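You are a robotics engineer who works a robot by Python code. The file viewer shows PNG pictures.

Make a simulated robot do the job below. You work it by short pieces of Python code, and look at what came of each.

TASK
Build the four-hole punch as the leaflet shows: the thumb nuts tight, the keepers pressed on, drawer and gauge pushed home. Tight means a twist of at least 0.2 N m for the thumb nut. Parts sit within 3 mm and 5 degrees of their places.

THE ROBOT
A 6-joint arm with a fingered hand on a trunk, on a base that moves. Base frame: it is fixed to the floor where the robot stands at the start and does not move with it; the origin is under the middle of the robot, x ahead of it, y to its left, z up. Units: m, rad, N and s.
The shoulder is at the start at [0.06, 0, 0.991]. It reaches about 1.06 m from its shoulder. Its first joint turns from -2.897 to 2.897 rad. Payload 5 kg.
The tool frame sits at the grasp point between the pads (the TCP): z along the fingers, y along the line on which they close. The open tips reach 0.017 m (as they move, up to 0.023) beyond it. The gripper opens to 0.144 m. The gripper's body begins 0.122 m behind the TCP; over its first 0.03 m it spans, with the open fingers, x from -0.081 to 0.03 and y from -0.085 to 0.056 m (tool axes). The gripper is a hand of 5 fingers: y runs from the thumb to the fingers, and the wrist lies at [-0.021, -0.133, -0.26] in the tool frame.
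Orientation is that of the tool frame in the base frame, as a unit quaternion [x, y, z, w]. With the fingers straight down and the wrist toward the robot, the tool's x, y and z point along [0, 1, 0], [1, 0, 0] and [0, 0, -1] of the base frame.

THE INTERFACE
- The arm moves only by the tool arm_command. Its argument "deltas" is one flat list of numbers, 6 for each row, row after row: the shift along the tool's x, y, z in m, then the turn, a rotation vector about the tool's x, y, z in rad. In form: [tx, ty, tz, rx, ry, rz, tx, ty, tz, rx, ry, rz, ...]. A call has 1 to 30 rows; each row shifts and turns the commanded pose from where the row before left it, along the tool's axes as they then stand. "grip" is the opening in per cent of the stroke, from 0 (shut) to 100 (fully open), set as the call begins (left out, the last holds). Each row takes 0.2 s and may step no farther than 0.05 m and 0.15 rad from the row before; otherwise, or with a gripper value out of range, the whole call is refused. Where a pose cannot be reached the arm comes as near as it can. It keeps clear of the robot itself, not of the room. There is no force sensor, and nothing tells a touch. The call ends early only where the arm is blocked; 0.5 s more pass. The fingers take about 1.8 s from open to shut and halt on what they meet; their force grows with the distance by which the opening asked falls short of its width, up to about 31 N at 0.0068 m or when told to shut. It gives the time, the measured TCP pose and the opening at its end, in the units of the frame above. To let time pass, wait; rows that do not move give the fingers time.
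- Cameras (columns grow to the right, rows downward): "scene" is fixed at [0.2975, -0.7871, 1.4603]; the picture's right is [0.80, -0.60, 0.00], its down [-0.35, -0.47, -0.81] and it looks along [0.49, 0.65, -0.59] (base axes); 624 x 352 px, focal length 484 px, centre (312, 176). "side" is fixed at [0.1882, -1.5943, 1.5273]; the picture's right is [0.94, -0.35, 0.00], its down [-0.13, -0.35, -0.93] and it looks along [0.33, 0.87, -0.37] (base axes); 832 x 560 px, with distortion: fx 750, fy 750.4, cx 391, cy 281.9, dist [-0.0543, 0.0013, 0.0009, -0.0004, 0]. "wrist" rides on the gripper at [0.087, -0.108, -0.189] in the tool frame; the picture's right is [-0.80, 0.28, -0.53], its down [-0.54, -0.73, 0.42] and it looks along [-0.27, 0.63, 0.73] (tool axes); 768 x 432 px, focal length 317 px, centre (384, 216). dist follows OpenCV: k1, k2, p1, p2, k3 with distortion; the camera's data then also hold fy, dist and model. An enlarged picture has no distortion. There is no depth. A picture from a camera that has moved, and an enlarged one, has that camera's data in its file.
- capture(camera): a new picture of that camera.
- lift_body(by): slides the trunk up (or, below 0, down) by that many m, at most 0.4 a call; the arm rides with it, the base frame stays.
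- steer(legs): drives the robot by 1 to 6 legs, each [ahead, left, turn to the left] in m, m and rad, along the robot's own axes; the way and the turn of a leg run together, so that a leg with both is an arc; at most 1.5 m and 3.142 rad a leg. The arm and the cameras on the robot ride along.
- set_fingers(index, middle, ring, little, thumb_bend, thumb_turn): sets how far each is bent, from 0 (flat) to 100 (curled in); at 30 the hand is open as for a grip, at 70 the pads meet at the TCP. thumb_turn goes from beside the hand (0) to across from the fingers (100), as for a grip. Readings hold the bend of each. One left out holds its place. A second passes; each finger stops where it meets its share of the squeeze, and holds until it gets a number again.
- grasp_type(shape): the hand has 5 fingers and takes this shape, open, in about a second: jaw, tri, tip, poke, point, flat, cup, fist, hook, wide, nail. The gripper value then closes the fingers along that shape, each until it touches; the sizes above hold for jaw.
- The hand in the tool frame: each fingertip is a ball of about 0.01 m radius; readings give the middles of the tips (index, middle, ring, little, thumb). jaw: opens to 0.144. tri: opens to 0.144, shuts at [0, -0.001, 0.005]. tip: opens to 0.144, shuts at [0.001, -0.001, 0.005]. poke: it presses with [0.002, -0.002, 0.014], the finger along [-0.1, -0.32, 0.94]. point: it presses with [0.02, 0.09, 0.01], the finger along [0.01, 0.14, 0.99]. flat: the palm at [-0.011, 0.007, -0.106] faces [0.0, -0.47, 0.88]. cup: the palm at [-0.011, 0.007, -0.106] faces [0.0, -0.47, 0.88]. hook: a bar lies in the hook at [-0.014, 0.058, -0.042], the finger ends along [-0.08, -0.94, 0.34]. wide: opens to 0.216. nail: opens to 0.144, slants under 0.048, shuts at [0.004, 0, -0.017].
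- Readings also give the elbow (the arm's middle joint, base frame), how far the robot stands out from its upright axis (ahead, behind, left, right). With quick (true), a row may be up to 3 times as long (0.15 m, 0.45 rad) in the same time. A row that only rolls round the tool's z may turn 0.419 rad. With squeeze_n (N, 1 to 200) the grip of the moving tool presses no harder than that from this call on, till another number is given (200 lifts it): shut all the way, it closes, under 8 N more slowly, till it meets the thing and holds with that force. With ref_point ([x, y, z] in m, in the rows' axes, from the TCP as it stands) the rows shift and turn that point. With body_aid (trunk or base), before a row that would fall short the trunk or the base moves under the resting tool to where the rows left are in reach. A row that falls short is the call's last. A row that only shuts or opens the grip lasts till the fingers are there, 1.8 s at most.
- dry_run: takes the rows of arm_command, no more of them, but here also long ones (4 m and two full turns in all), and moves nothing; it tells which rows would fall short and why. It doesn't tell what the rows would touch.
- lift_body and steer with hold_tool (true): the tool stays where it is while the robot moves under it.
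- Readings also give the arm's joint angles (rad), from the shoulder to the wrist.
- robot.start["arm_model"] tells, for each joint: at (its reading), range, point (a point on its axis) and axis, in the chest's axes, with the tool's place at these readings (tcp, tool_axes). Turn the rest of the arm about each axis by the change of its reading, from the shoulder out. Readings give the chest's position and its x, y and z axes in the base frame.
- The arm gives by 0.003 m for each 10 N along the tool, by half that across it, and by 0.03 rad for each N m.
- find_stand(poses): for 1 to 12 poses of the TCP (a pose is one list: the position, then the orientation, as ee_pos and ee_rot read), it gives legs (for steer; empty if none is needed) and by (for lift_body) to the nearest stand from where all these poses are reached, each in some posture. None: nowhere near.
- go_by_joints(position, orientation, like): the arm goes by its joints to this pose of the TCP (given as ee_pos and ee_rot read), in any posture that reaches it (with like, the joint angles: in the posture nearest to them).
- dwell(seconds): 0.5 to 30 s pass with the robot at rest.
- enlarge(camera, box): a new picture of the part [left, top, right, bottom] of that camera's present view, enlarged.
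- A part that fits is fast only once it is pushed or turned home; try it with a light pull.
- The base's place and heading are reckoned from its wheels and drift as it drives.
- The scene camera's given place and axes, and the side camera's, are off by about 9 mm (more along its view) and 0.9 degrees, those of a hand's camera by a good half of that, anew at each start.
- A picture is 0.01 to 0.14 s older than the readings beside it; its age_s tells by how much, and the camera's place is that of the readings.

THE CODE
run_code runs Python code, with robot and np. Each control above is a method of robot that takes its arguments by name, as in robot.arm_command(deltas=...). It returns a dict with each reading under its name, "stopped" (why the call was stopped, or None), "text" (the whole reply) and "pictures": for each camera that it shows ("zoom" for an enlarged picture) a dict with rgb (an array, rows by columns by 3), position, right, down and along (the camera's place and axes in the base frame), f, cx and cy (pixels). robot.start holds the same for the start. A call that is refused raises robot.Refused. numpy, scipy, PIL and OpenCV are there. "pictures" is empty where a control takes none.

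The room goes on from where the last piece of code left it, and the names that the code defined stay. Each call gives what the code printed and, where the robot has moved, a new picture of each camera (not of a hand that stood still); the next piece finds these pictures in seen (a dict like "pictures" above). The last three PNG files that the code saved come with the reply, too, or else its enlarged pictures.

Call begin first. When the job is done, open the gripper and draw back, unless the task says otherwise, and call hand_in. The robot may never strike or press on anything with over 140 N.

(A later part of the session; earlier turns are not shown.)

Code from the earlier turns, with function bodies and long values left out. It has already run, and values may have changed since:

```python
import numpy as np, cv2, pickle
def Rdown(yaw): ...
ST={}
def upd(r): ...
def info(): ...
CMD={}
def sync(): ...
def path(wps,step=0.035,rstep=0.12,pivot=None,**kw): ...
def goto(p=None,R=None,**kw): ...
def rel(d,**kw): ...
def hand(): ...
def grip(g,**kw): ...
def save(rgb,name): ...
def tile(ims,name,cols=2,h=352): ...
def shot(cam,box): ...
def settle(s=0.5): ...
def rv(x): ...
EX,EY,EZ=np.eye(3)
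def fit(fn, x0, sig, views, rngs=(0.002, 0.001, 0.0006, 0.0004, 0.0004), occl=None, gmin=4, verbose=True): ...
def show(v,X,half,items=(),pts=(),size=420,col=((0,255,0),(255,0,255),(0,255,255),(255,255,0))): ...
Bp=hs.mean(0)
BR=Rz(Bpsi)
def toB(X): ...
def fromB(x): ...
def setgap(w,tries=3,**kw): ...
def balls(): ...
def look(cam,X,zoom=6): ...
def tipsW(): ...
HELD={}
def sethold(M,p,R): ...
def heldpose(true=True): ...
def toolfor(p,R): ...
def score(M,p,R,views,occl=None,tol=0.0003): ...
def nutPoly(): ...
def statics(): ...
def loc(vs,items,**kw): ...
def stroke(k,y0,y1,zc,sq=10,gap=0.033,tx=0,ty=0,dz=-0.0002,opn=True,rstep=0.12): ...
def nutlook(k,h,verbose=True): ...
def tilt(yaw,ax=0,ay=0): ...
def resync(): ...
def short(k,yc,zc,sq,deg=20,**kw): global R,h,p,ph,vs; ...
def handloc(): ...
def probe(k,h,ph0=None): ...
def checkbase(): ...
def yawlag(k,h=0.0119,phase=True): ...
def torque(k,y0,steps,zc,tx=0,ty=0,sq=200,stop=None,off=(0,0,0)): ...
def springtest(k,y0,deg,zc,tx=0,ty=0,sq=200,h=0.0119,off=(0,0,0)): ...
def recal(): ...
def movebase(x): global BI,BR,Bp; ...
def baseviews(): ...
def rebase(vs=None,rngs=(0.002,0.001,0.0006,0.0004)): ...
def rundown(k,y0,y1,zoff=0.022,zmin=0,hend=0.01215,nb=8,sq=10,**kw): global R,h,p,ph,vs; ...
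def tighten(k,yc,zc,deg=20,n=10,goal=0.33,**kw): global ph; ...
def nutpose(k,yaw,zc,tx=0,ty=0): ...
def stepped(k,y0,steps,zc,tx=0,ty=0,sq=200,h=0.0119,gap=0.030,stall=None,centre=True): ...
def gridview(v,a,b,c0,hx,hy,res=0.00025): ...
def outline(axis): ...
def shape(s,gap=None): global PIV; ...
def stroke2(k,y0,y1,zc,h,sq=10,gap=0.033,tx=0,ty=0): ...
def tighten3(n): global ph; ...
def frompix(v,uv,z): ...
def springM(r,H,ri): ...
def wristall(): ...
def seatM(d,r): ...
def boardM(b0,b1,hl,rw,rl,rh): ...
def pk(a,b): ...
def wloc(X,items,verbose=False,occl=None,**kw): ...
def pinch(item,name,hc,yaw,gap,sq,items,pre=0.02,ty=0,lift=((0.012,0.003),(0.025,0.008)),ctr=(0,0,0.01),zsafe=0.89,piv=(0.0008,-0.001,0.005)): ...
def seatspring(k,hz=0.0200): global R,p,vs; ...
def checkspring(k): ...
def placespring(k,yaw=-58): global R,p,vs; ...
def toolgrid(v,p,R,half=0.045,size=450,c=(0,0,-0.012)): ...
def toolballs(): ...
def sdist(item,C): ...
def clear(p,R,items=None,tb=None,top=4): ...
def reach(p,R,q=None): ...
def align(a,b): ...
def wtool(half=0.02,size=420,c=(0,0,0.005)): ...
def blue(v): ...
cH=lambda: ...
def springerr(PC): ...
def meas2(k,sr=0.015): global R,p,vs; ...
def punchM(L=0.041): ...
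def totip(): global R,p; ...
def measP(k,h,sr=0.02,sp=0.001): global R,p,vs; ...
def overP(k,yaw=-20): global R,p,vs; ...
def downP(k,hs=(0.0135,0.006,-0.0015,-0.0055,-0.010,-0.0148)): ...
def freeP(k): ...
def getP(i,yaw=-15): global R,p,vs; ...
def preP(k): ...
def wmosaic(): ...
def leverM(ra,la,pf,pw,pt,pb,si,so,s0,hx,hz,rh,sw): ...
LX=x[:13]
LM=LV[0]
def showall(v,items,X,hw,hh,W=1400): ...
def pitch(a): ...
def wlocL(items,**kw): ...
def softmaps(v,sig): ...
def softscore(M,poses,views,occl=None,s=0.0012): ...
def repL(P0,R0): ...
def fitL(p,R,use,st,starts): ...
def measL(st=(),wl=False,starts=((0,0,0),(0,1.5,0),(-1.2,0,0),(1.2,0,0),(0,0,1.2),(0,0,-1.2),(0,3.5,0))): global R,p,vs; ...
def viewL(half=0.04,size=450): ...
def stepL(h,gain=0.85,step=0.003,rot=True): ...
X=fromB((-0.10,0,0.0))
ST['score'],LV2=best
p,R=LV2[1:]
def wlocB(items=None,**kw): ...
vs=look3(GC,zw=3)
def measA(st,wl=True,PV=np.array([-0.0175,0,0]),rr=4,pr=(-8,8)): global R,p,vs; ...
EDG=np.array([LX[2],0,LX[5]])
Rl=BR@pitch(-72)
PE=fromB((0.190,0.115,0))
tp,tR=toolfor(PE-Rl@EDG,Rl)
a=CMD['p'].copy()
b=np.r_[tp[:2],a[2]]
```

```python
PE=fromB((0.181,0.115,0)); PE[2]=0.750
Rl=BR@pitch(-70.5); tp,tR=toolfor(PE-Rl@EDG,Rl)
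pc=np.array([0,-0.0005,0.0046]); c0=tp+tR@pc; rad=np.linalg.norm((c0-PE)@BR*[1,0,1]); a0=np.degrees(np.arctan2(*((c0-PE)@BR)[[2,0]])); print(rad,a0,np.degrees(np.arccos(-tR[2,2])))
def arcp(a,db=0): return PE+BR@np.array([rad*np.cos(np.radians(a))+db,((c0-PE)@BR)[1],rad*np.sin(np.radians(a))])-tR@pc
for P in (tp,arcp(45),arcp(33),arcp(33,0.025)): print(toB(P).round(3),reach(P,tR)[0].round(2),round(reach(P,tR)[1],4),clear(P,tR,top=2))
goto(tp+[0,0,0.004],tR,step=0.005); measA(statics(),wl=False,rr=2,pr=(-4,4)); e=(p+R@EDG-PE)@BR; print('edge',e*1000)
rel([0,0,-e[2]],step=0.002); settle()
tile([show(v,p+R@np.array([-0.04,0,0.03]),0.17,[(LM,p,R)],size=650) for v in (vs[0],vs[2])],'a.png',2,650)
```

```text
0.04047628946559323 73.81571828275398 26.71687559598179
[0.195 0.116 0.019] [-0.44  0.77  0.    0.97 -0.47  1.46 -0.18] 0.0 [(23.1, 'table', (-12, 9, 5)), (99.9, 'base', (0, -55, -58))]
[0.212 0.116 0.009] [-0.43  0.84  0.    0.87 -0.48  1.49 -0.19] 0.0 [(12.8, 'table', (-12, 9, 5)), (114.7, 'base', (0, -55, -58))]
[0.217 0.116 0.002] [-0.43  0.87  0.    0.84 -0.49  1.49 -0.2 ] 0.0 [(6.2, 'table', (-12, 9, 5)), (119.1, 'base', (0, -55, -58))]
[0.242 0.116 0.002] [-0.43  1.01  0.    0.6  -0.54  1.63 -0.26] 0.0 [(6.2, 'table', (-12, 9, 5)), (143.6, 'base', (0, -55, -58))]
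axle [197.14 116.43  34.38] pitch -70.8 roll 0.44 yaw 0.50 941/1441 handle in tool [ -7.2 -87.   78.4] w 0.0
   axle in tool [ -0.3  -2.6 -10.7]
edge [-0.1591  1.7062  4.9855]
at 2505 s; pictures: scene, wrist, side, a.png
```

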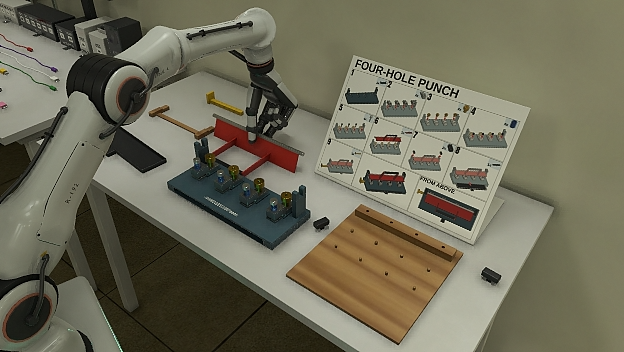

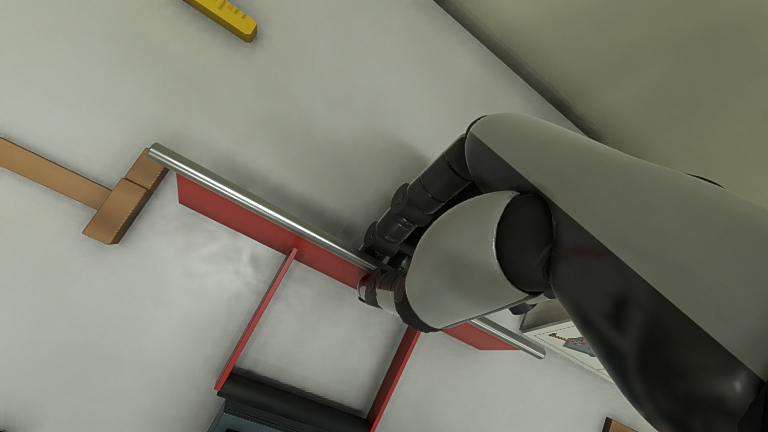

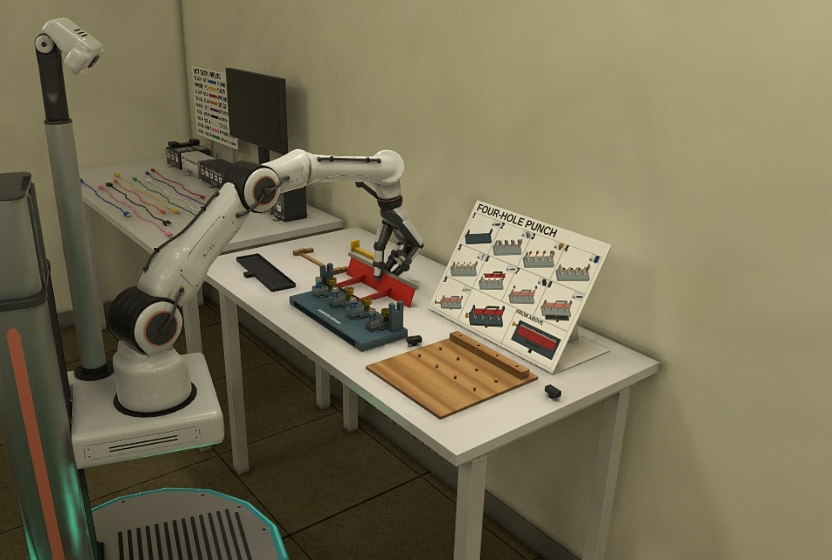

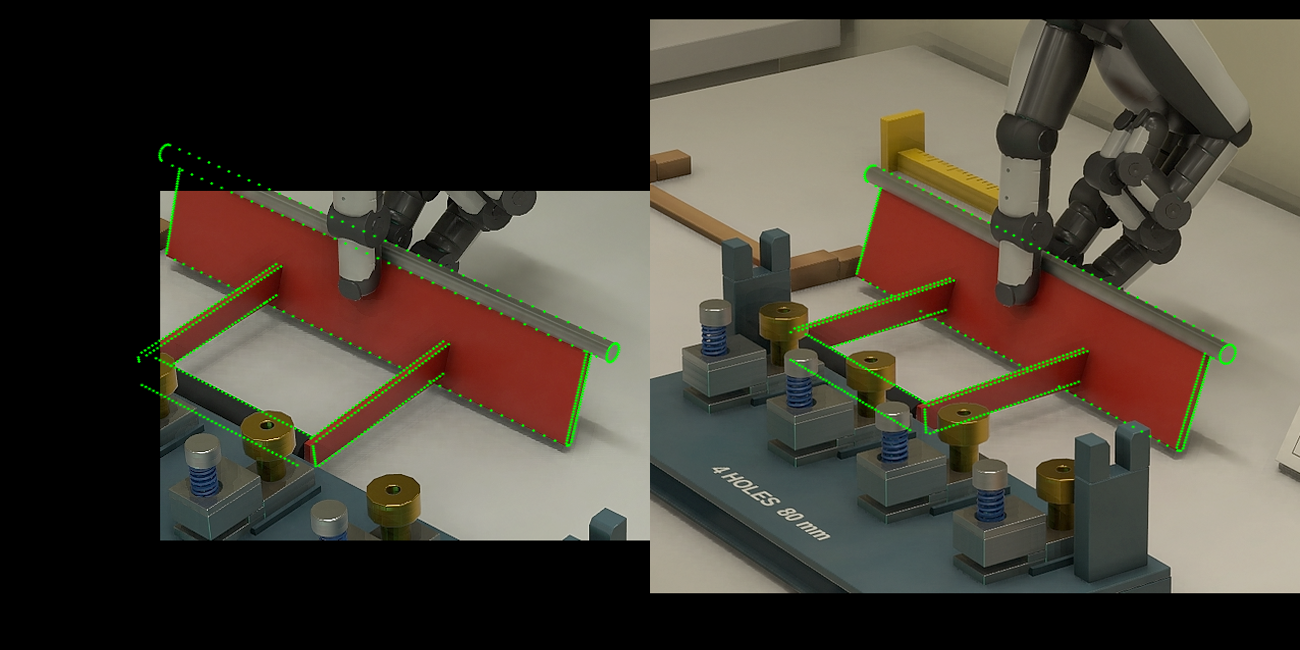

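```python
def sideL(X=None,half=0.13,size=560):
    X=PE+[0,0,0.04] if X is None else X
    return show(look('side',X,5),X,half,[],size=size)
grip(0.011/0.144*100); settle(); hand(); ims=[sideL()]
off=CMD['p']-tp; print(off*1000)
path([(arcp(a)+off,None) for a in np.arange(70,54,-3)],step=0.003); settle(); ims.append(sideL())
tile(ims,'a.png',2,560)
```

```text
w 0.0117 bend [66.0, 67.0, 95.0, 96.0, 66.0, 100.0] idx [0.0115, 0.0164, 0.0064] mid [-0.0123, 0.0149, 0.006] th [0.0004, -0.0166, 0.0039]
[ 0.      0.     -0.9855]
at 2509 s; pictures: scene, wrist, side, a.png
```

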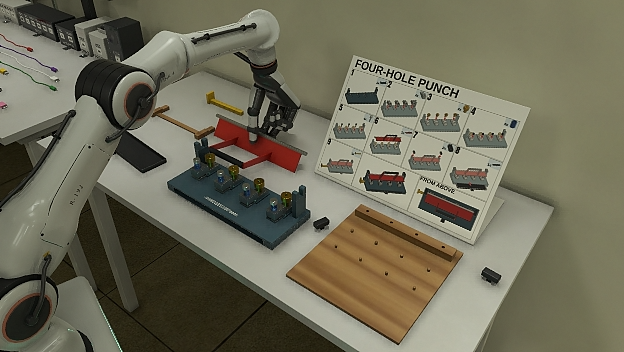

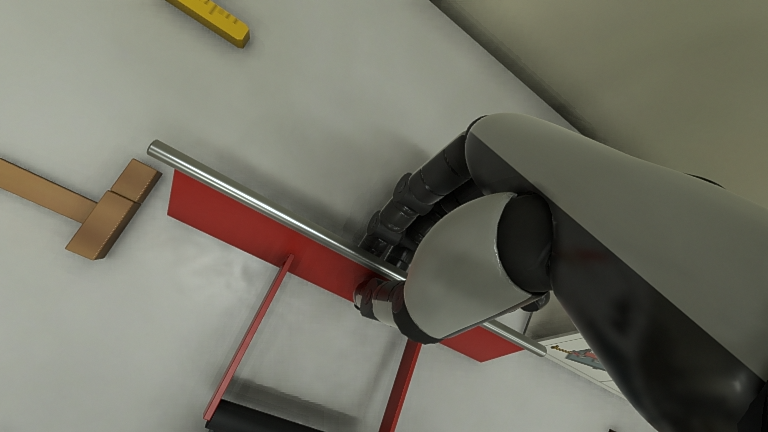

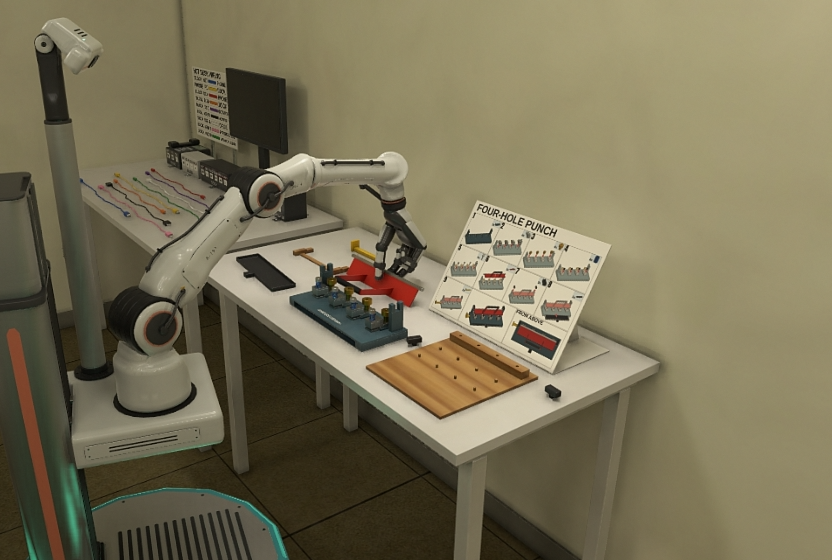

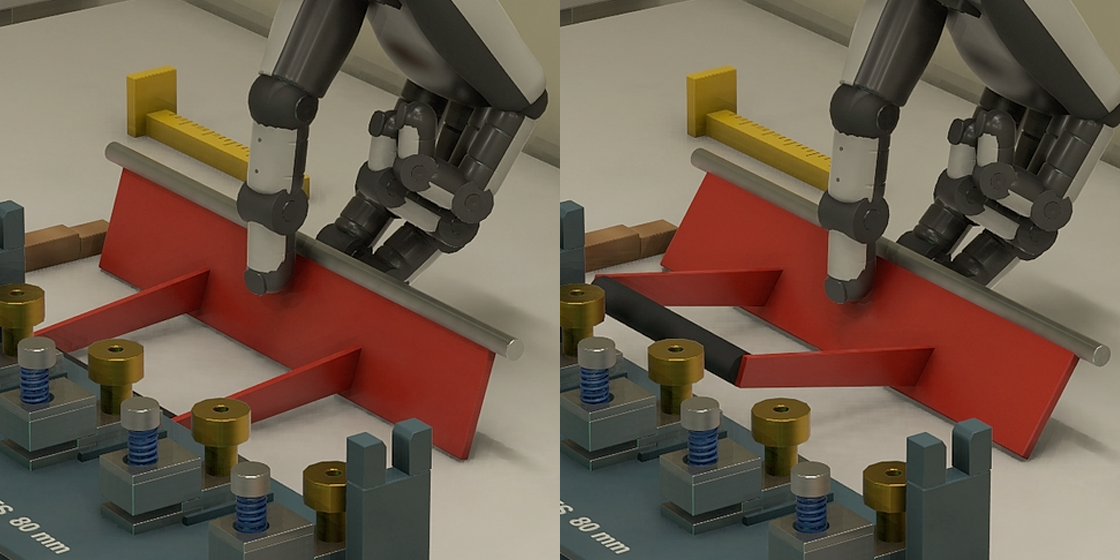

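```python
import inspect
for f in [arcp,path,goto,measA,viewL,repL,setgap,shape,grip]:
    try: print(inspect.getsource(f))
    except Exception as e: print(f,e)
print(off,PE,tR)
info()
```

```text
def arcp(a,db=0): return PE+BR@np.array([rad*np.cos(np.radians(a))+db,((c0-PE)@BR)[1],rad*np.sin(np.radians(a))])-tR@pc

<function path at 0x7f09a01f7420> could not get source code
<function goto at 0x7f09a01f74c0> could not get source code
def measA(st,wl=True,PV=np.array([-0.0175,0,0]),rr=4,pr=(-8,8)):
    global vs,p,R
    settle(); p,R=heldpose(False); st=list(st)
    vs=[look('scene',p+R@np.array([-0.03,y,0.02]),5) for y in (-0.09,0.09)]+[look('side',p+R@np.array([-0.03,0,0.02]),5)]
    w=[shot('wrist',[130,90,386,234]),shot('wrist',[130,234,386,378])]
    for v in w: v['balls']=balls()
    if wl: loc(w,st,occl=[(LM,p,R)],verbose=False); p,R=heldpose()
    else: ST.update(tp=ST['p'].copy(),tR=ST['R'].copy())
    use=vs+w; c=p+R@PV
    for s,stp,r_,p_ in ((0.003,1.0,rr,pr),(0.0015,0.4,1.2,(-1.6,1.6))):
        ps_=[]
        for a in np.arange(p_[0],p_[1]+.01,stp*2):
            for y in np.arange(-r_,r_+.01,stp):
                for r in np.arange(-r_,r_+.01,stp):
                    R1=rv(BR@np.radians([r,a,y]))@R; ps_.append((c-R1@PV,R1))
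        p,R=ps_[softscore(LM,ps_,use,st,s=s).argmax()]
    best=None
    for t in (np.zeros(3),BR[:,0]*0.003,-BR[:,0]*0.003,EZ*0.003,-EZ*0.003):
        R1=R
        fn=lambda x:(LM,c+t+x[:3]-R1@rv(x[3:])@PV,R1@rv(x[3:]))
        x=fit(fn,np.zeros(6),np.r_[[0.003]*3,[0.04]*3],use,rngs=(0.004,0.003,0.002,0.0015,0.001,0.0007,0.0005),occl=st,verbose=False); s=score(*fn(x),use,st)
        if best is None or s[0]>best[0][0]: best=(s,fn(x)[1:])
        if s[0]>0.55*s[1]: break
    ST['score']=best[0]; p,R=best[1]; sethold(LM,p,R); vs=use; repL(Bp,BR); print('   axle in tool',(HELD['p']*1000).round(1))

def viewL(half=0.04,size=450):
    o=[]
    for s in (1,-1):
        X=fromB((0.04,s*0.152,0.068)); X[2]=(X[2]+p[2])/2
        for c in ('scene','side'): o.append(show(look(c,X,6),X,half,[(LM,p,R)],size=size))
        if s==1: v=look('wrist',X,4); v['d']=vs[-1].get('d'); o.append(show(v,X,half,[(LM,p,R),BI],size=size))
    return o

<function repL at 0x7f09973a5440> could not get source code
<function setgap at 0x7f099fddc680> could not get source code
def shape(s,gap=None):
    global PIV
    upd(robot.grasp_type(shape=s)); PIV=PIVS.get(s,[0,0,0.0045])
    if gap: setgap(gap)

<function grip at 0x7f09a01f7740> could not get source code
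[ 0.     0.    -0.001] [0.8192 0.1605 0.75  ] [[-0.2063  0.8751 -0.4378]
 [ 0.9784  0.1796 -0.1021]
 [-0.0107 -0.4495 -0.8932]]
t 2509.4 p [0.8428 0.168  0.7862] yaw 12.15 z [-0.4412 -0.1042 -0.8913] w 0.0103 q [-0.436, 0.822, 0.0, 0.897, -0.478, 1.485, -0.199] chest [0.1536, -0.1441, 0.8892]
at 2509 s; pictures: none, as the robot has not moved
```

```python
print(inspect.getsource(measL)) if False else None
resync()
path([(arcp(a)+off,None) for a in (52,49,46)],step=0.003)
settle(); info()
X=PE+np.array([0,0,0.05])
save(tile([show(look('scene',X,3),X,0.13,[],size=600),show(look('side',X,4),X,0.13,[],size=600)],2),'a.png')
```

```text
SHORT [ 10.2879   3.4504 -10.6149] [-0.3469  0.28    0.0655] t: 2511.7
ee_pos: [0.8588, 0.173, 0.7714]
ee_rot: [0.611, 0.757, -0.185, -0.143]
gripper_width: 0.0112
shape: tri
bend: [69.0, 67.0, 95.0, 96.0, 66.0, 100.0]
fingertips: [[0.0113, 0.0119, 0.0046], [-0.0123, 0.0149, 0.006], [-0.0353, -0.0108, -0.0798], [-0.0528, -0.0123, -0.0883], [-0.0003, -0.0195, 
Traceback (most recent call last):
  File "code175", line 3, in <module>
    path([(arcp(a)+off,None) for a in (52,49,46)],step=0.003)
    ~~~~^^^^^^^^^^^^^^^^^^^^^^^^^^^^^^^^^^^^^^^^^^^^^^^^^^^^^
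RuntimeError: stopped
at 2512 s; pictures: scene, wrist, side
```

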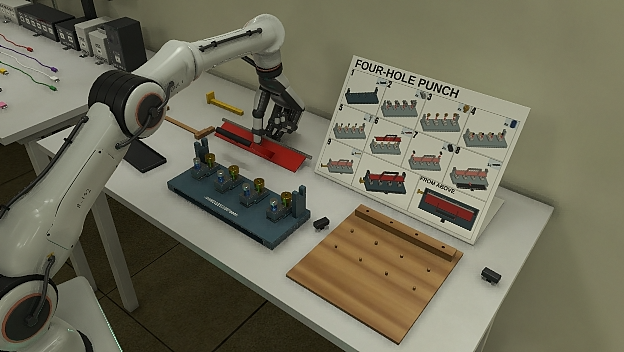

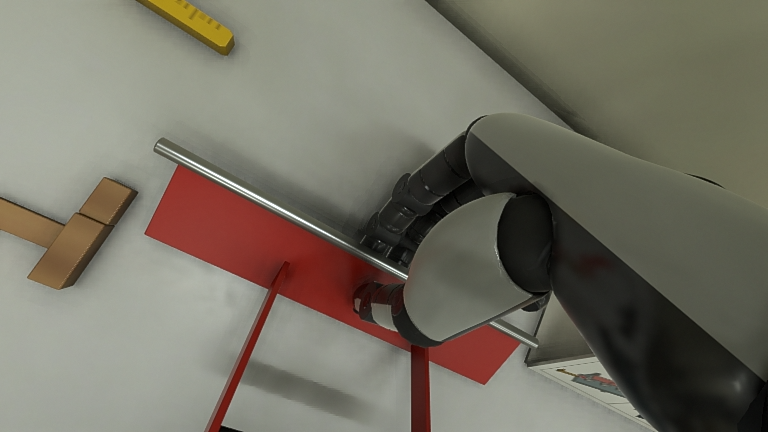

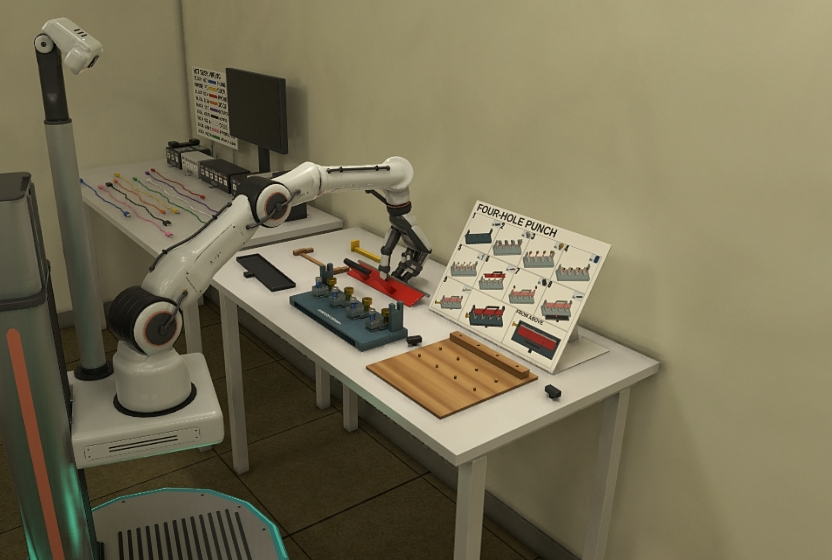

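```python
info(); print(CMD); print([ (a,arcp(a)+off) for a in (55,46,33)]); print(tipsW())
import glob,re
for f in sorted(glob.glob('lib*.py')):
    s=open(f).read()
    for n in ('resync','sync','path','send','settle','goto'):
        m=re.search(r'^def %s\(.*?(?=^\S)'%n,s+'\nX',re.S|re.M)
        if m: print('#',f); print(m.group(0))
X=PE+np.array([0,0,0.03])
save(tile([show(look('scene',X,3),X,0.13,[],size=600),show(look('side',X,4),X,0.13,[],size=600)],2),'a.png')
```

```text
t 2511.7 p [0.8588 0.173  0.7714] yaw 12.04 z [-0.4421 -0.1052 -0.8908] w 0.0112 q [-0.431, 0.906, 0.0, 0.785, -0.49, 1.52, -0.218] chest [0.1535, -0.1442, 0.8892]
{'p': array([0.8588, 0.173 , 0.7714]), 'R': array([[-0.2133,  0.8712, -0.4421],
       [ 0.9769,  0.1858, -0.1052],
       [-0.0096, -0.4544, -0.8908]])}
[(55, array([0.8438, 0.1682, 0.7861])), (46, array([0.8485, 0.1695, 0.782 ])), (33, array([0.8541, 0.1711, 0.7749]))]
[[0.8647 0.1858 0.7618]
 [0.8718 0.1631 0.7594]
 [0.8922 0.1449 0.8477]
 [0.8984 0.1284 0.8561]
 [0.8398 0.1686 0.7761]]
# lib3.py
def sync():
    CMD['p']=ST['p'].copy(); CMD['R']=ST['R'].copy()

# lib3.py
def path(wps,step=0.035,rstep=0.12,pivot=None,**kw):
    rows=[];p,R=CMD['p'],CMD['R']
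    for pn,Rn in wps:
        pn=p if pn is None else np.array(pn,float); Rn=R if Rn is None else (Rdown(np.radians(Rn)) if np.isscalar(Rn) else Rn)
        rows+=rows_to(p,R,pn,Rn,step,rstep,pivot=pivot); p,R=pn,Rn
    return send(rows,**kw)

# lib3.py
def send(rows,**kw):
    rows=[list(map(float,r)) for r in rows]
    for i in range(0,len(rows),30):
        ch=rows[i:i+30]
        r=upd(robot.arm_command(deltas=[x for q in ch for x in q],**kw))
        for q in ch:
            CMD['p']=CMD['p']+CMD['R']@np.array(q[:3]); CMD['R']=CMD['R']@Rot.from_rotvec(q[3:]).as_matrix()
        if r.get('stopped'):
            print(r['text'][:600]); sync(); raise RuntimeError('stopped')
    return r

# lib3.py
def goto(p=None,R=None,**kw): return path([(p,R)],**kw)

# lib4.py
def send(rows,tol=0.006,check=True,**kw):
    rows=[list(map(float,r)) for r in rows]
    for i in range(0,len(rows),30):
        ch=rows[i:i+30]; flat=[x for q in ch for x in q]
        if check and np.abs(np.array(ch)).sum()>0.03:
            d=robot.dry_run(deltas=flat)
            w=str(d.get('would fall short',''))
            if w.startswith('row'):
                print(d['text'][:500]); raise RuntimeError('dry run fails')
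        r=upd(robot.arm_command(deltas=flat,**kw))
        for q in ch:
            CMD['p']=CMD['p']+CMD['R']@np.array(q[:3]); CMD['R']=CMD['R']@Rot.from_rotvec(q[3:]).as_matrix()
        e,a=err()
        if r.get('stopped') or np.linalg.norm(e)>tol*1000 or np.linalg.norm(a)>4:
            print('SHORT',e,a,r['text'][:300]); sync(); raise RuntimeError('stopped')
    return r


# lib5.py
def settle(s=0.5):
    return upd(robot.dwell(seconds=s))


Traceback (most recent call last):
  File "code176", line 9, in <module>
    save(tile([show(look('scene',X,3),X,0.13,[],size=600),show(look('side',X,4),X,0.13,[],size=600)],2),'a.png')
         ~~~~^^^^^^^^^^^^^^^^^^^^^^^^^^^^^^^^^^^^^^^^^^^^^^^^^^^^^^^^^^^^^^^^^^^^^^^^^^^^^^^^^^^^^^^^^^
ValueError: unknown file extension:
at 2512 s; pictures: 6669_zoom.png, 6670_zoom.png
```

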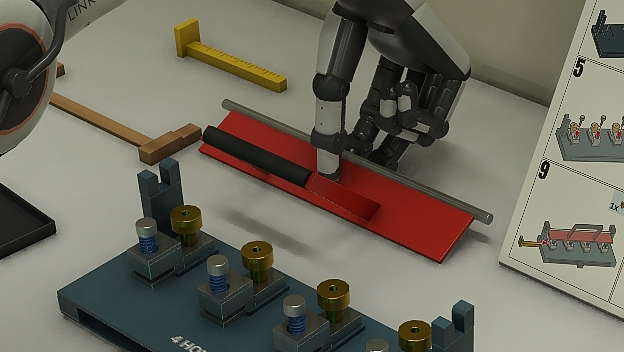

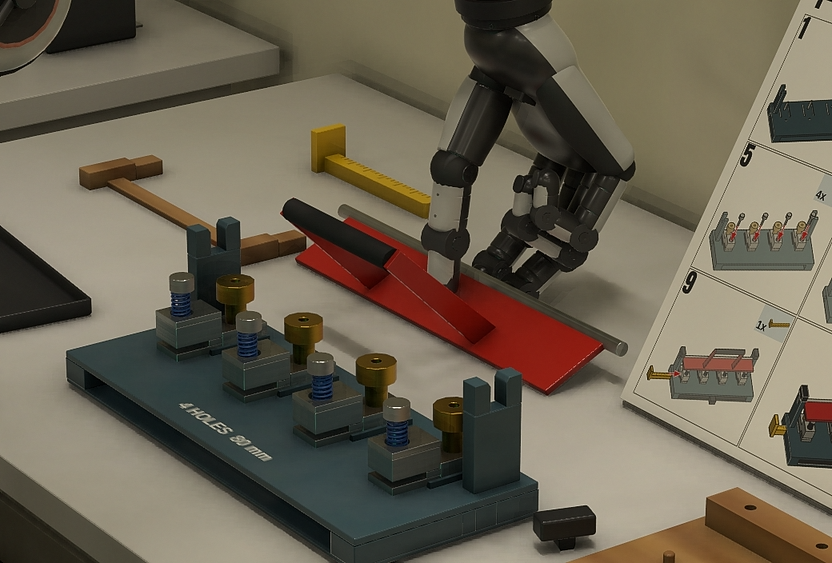

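```python
def resync():
    if np.linalg.norm(ST['tp']-ST['p'])<0.004: CMD['p']=ST['tp'].copy(); CMD['R']=ST['tR'].copy()
    else: sync()
sync()
print(np.round([toB(t) for t in tipsW()],4))
p0=ST['p'].copy()
goto(p0+EZ*0.0015+BR[:,0]*0.002,step=0.002)
r=upd(robot.set_fingers(thumb_bend=61))
print(r['bend'],np.round([toB(t) for t in tipsW()],4))
sync()
goto(ST['p']+BR[:,0]*0.010,step=0.002); settle()
info()
X=PE+np.array([0,0,0.04])
tile([show(look('scene',X,3),X,0.13,[],size=600),show(look('side',X,4),X,0.13,[],size=600)],'a.png',2,600)
```

```text
[[ 0.2316  0.1272 -0.0122]
 [ 0.2323  0.1035 -0.0146]
 [ 0.2472  0.0805  0.0737]
 [ 0.2487  0.063   0.0822]
 [ 0.203   0.1173  0.0021]]
[68.0, 67.0, 95.0, 96.0, 60.0, 100.0] [[ 0.2367  0.1281 -0.014 ]
 [ 0.2364  0.1045 -0.0152]
 [ 0.2505  0.0802  0.0735]
 [ 0.2521  0.0627  0.0819]
 [ 0.1981  0.1175  0.0069]]
t 2515.3 p [0.8714 0.1751 0.7721] yaw 12.07 z [-0.44   -0.1023 -0.8922] w 0.0293 q [-0.428, 0.977, 0.0, 0.66, -0.515, 1.59, -0.251] chest [0.1538, -0.144, 0.8892]
at 2515 s; pictures: scene, wrist, side, a.png
```

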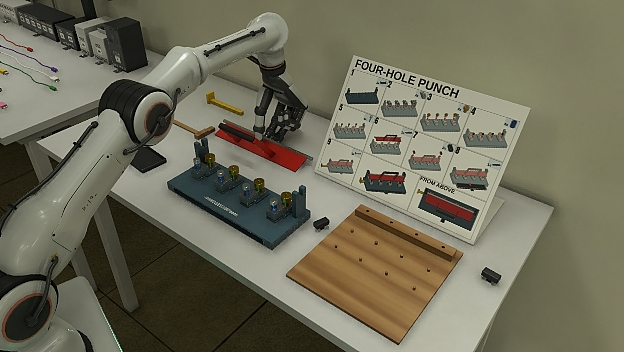

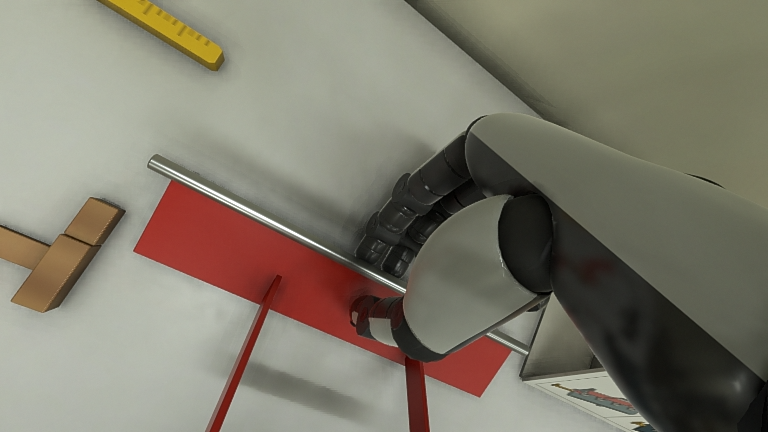

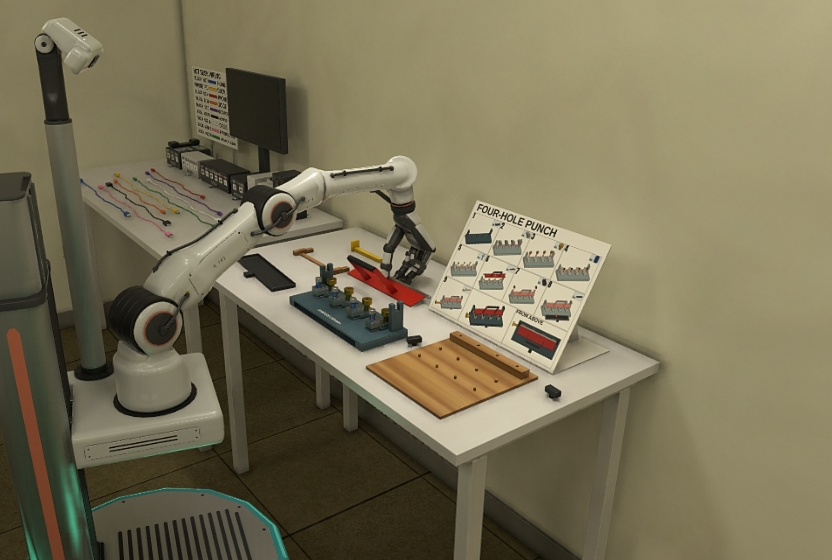

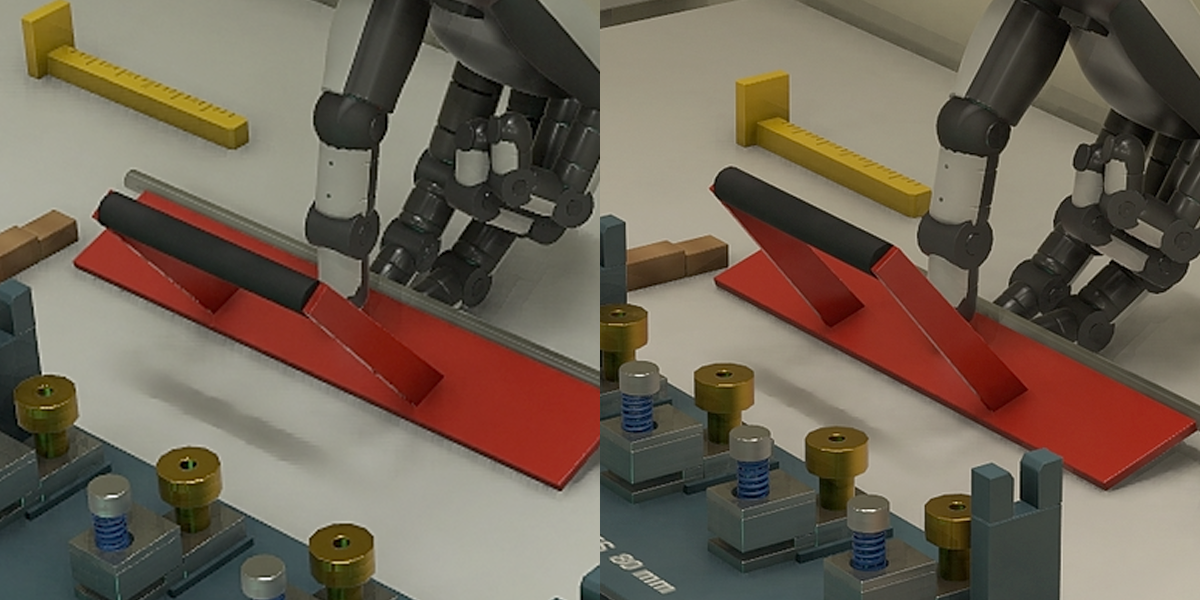

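```python
sync()
tgt=ST['p']+BR[:,0]*0.013+EZ*0.002
print(reach(tgt,ST['R'])[1:], reach(tgt+EZ*0.04,ST['R'])[1:])
goto(ST['p']+BR[:,0]*0.003+EZ*0.002,step=0.002)
goto(tgt,step=0.002); settle()
info(); print(np.round([toB(t) for t in tipsW()],4))
X=PE+np.array([0,0,0.04])
tile([show(look('scene',X,3),X,0.13,[],size=600),show(look('side',X,4),X,0.13,[],size=600)],'a.png',2,600)
```

```text
(np.float64(1.7868513440613475e-06), np.float64(0.0293726067894017)) (np.float64(0.0010637447467554825), np.float64(7.382833241012488e-17))
t 2517.9 p [0.8844 0.1798 0.7741] yaw 12.07 z [-0.44   -0.1023 -0.8922] w 0.0291 q [-0.426, 1.075, 0.0, 0.48, -0.559, 1.695, -0.302] chest [0.1538, -0.144, 0.8892]
[[ 0.26    0.1286 -0.0109]
 [ 0.2599  0.1031 -0.013 ]
 [ 0.2734  0.08    0.0764]
 [ 0.2749  0.0625  0.0848]
 [ 0.223   0.1174  0.0088]]
at 2518 s; pictures: scene, wrist, side, a.png
```

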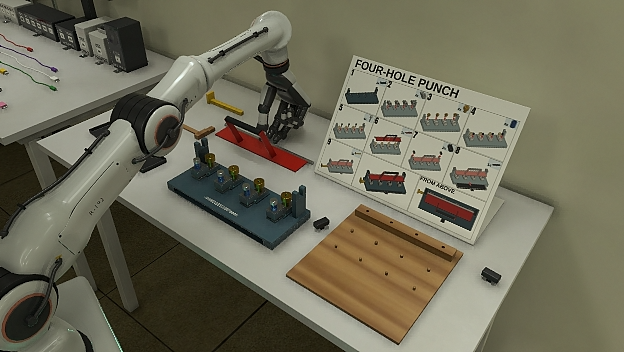

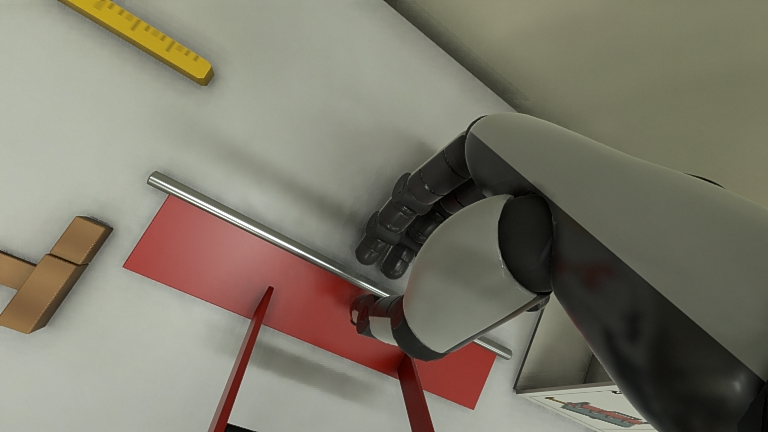

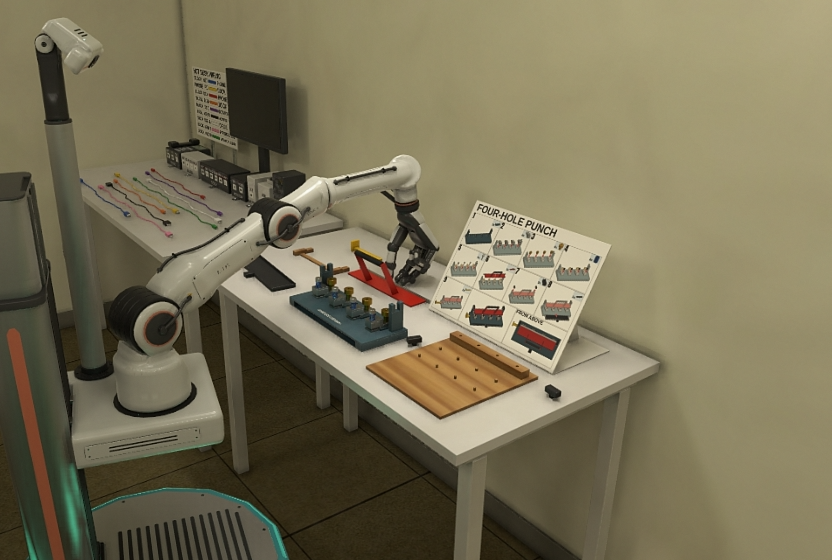

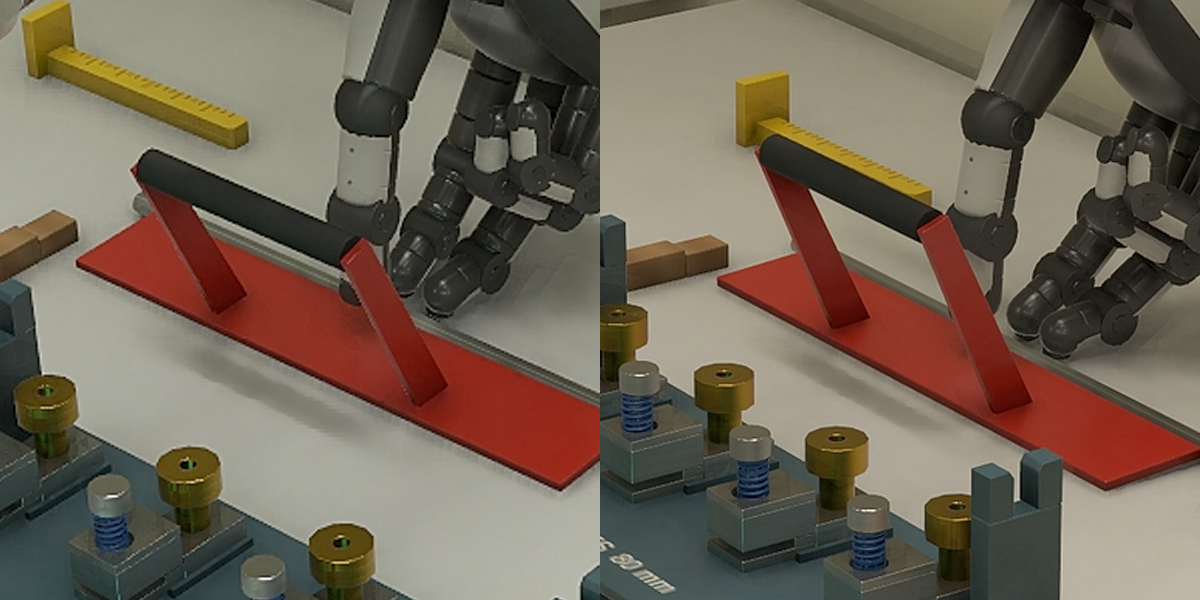

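```python
sync(); p0=ST['p'].copy()
W=[p0+BR@np.array(d) for d in ((-0.003,0,0.012),(-0.015,0,0.04),(-0.022,0,0.10),(-0.03,0,0.15))]
for w in W: print(reach(w,ST['R'])[1:])
path([(w,None) for w in W],step=0.012); settle(); info()
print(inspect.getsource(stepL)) 
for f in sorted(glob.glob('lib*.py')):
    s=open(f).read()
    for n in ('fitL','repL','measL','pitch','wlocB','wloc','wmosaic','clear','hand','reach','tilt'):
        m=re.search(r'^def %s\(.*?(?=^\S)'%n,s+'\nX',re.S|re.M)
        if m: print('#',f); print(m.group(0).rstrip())
```

```text
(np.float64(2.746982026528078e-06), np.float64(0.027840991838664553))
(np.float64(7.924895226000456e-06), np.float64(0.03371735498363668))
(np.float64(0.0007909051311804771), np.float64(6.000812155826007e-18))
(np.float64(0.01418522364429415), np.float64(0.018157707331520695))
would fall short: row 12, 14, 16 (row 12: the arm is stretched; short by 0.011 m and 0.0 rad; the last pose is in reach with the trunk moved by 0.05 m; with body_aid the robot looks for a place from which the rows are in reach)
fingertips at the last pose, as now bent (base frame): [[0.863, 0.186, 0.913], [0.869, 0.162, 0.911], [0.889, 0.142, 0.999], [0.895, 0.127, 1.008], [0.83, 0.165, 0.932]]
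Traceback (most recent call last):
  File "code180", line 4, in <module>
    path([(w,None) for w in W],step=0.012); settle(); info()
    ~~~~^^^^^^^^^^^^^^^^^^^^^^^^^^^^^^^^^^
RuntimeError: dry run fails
at 2518 s; pictures: scene, wrist, side
```

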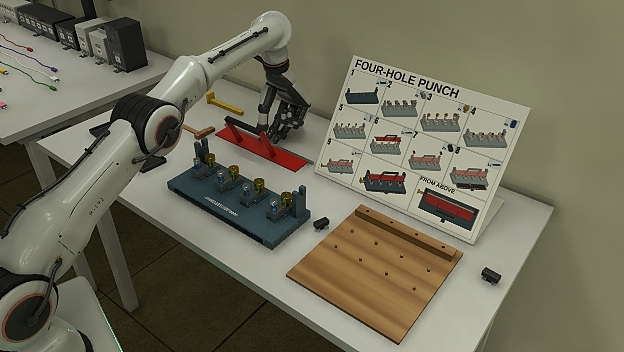

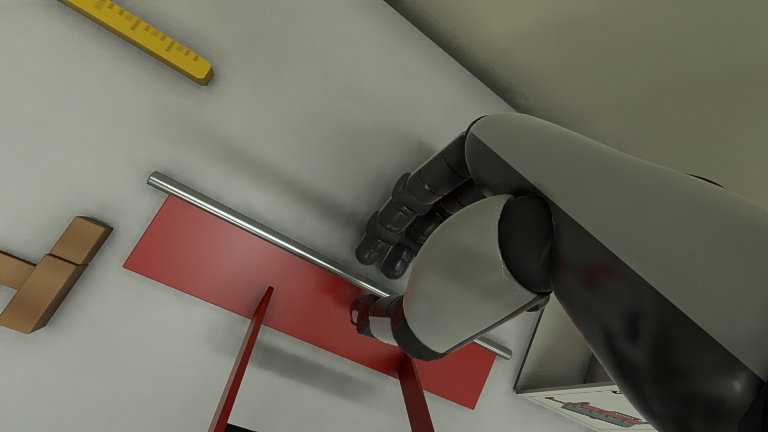

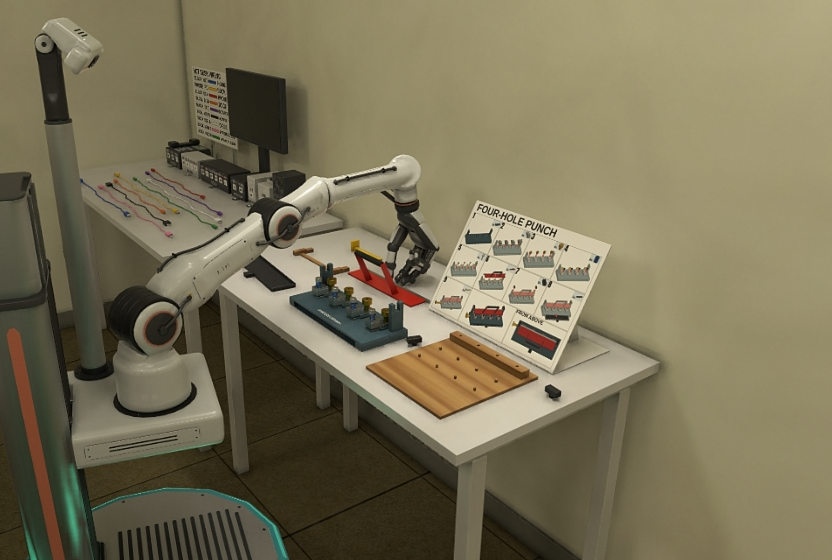

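```python
sync(); p0=ST['p'].copy(); R0_=ST['R'].copy()
def leanR(a,R=None): return rv(BR[:,1]*np.radians(a))@(Rdown(np.arctan2(BR[1,0],BR[0,0])) if R is None else R)
print(leanR(26.7)[:,2],R0_[:,2])
W=[(p0+BR@np.array((-0.003,0,0.012)),R0_),(p0+BR@np.array((-0.012,0,0.04)),leanR(22)),(p0+BR@np.array((-0.018,0,0.10)),leanR(10)),(p0+BR@np.array((-0.035,0,0.15)),leanR(0))]
for w in W: print(reach(*w)[1:])
path(W,step=0.012,rstep=0.06); settle(); info()
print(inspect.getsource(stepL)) 
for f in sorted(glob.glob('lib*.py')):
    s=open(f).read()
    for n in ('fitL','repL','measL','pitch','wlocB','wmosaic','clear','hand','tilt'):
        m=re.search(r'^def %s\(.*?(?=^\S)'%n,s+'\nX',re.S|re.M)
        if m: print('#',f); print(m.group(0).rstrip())
```

```text
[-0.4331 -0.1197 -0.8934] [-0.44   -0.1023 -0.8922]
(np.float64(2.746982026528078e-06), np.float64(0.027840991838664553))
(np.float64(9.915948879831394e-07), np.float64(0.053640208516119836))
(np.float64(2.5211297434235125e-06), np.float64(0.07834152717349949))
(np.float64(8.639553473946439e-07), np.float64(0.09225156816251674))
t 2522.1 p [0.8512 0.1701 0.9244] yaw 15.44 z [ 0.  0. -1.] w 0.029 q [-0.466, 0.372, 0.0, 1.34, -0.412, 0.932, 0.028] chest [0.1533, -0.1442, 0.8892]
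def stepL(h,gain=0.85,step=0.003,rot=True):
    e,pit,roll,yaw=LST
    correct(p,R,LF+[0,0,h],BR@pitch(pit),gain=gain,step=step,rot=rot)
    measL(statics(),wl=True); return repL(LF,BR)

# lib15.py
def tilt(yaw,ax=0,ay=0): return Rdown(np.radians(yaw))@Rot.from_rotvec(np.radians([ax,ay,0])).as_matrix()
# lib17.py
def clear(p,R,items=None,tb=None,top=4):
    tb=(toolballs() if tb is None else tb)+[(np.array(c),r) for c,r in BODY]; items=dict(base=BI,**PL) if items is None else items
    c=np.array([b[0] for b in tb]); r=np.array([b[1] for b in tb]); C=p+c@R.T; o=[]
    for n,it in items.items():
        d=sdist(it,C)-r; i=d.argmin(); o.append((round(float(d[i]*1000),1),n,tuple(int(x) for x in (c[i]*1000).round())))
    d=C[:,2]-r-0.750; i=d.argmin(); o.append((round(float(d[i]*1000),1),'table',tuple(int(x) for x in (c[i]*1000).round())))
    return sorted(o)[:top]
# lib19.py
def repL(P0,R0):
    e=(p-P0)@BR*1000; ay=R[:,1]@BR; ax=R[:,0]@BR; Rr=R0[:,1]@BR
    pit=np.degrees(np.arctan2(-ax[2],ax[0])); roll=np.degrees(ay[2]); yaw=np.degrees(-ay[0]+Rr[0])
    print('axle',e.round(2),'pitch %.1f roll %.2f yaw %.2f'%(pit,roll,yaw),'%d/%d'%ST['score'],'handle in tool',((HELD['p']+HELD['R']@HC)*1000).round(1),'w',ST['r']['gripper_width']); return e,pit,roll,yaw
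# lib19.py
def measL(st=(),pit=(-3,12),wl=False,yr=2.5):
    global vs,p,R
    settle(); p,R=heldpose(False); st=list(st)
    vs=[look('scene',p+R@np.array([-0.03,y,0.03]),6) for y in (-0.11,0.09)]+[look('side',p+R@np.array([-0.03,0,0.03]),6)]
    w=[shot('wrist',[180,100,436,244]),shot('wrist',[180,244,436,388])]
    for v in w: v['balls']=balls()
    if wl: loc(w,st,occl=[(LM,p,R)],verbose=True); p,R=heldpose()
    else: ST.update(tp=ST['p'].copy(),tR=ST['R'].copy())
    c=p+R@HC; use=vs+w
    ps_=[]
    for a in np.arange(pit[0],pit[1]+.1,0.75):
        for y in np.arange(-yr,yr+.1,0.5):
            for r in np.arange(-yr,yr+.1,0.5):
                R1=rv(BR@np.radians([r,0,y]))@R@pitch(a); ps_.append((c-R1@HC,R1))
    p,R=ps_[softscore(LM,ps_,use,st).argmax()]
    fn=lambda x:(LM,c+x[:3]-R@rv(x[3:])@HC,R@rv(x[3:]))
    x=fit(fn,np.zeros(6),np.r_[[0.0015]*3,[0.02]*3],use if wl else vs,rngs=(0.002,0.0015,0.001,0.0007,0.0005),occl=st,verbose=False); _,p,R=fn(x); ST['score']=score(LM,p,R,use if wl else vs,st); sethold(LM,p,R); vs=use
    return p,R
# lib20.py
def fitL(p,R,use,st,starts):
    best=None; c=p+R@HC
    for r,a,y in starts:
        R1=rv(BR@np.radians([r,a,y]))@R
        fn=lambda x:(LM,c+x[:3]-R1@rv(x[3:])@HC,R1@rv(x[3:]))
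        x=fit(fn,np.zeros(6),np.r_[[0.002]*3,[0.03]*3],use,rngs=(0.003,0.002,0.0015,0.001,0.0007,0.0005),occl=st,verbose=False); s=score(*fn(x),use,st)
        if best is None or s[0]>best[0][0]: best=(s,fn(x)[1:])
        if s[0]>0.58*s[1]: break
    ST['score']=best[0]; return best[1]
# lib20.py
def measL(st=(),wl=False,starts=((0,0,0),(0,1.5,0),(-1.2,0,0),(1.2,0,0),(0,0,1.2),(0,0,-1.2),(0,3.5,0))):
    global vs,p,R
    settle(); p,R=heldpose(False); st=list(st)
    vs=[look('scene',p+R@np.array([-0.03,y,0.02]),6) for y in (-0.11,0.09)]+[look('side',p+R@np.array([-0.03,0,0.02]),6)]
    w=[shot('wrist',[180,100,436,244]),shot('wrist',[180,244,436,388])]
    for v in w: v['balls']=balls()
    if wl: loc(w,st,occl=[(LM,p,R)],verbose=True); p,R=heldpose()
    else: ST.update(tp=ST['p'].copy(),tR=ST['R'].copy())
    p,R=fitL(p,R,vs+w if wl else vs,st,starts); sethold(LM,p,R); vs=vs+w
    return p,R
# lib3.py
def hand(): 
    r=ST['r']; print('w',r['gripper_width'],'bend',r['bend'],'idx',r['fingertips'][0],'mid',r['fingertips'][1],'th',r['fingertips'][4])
at 2522 s; pictures: scene, wrist, side
```

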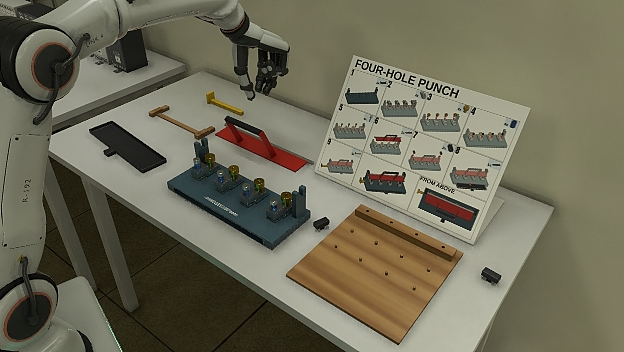

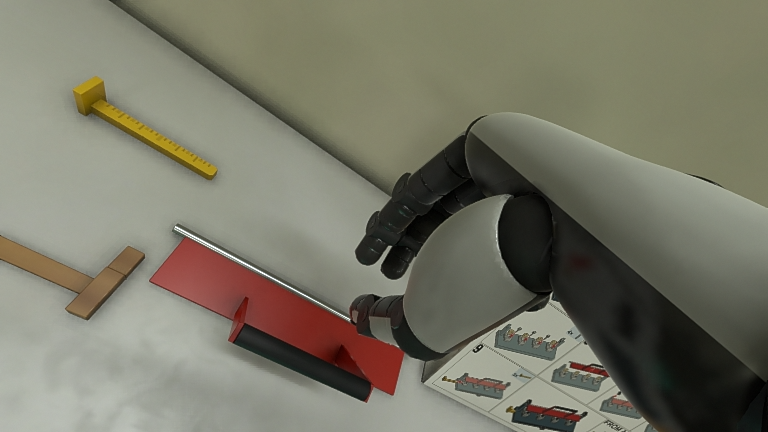

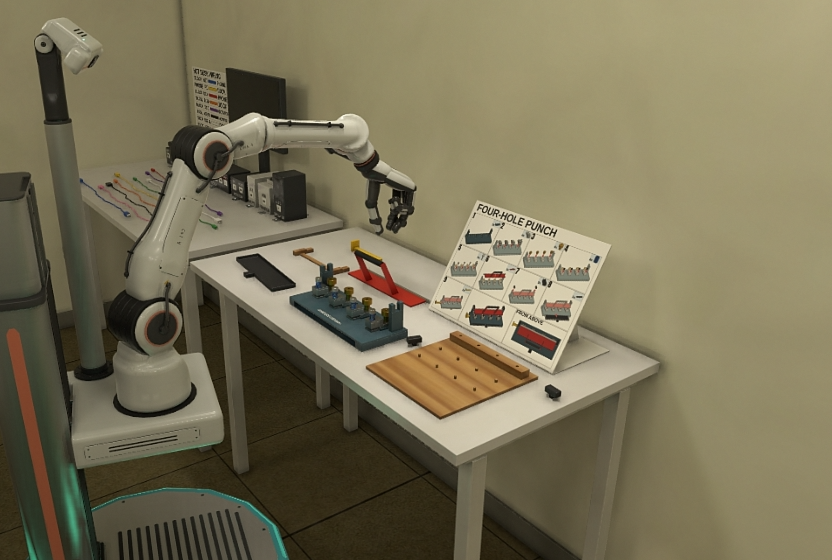

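```python
sync()
w=wmosaic()
pL=fromB((0.237,0.116,-0.019)); RL=BR@pitch(-3)
fx=[look('scene',pL+RL@np.array([-0.03,y,0.04]),5) for y in (-0.08,0.08)]+[look('side',pL+RL@np.array([-0.03,0,0.04]),5)]
fn=lambda x:(LM,pL+BR@np.array([x[0],x[1],x[2]]),BR@rv(np.array([0,0,x[3]]))@pitch(-2.9+np.degrees(x[4])))
x=fit(fn,np.zeros(5),np.array([0.006,0.006,0.001,0.04,0.01]),fx,rngs=(0.006,0.004,0.003,0.002,0.0015,0.001,0.0007),occl=statics(),verbose=True)
_,pL,RL=fn(x); print(toB(pL),np.degrees(x[3:]),score(LM,pL,RL,fx,statics()))
X=pL+RL@np.array([-0.03,0,0.04])
ims=[show(v,X,0.17,[(LM,pL,RL)],size=500) for v in (look('scene',X,3),look('side',X,4))]
shape('hook')
print(ST['r']['bend'],np.array(ST['r']['fingertips'])*1000,ST['r']['gripper_width'])
X=ST['p']+[0,0,0.07]
ims+=[show(look(c,X,z),X,0.12,[],size=500) for c,z in (('scene',3),('side',5))]
tile(ims,'a.png',2,500)
```

```text
fit [('scene', '329/565', 0.18), ('scene', '237/454', 0.2), ('side', '339/579', 0.15)]
[ 0.2386  0.1176 -0.0194] [0.5188 0.0542] (np.int64(1011), np.int64(1598))
[56.0, 48.0, 55.0, 62.0, 75.0, 12.0] [[ 12.2  48.3 -20.4]
 [-15.1  55.5 -10.6]
 [-39.7  46.2 -20.9]
 [-67.   36.2 -39. ]
 [ 70.5  70.  -60.3]] 0.04
at 2524 s; pictures: scene, wrist, side, a.png
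```

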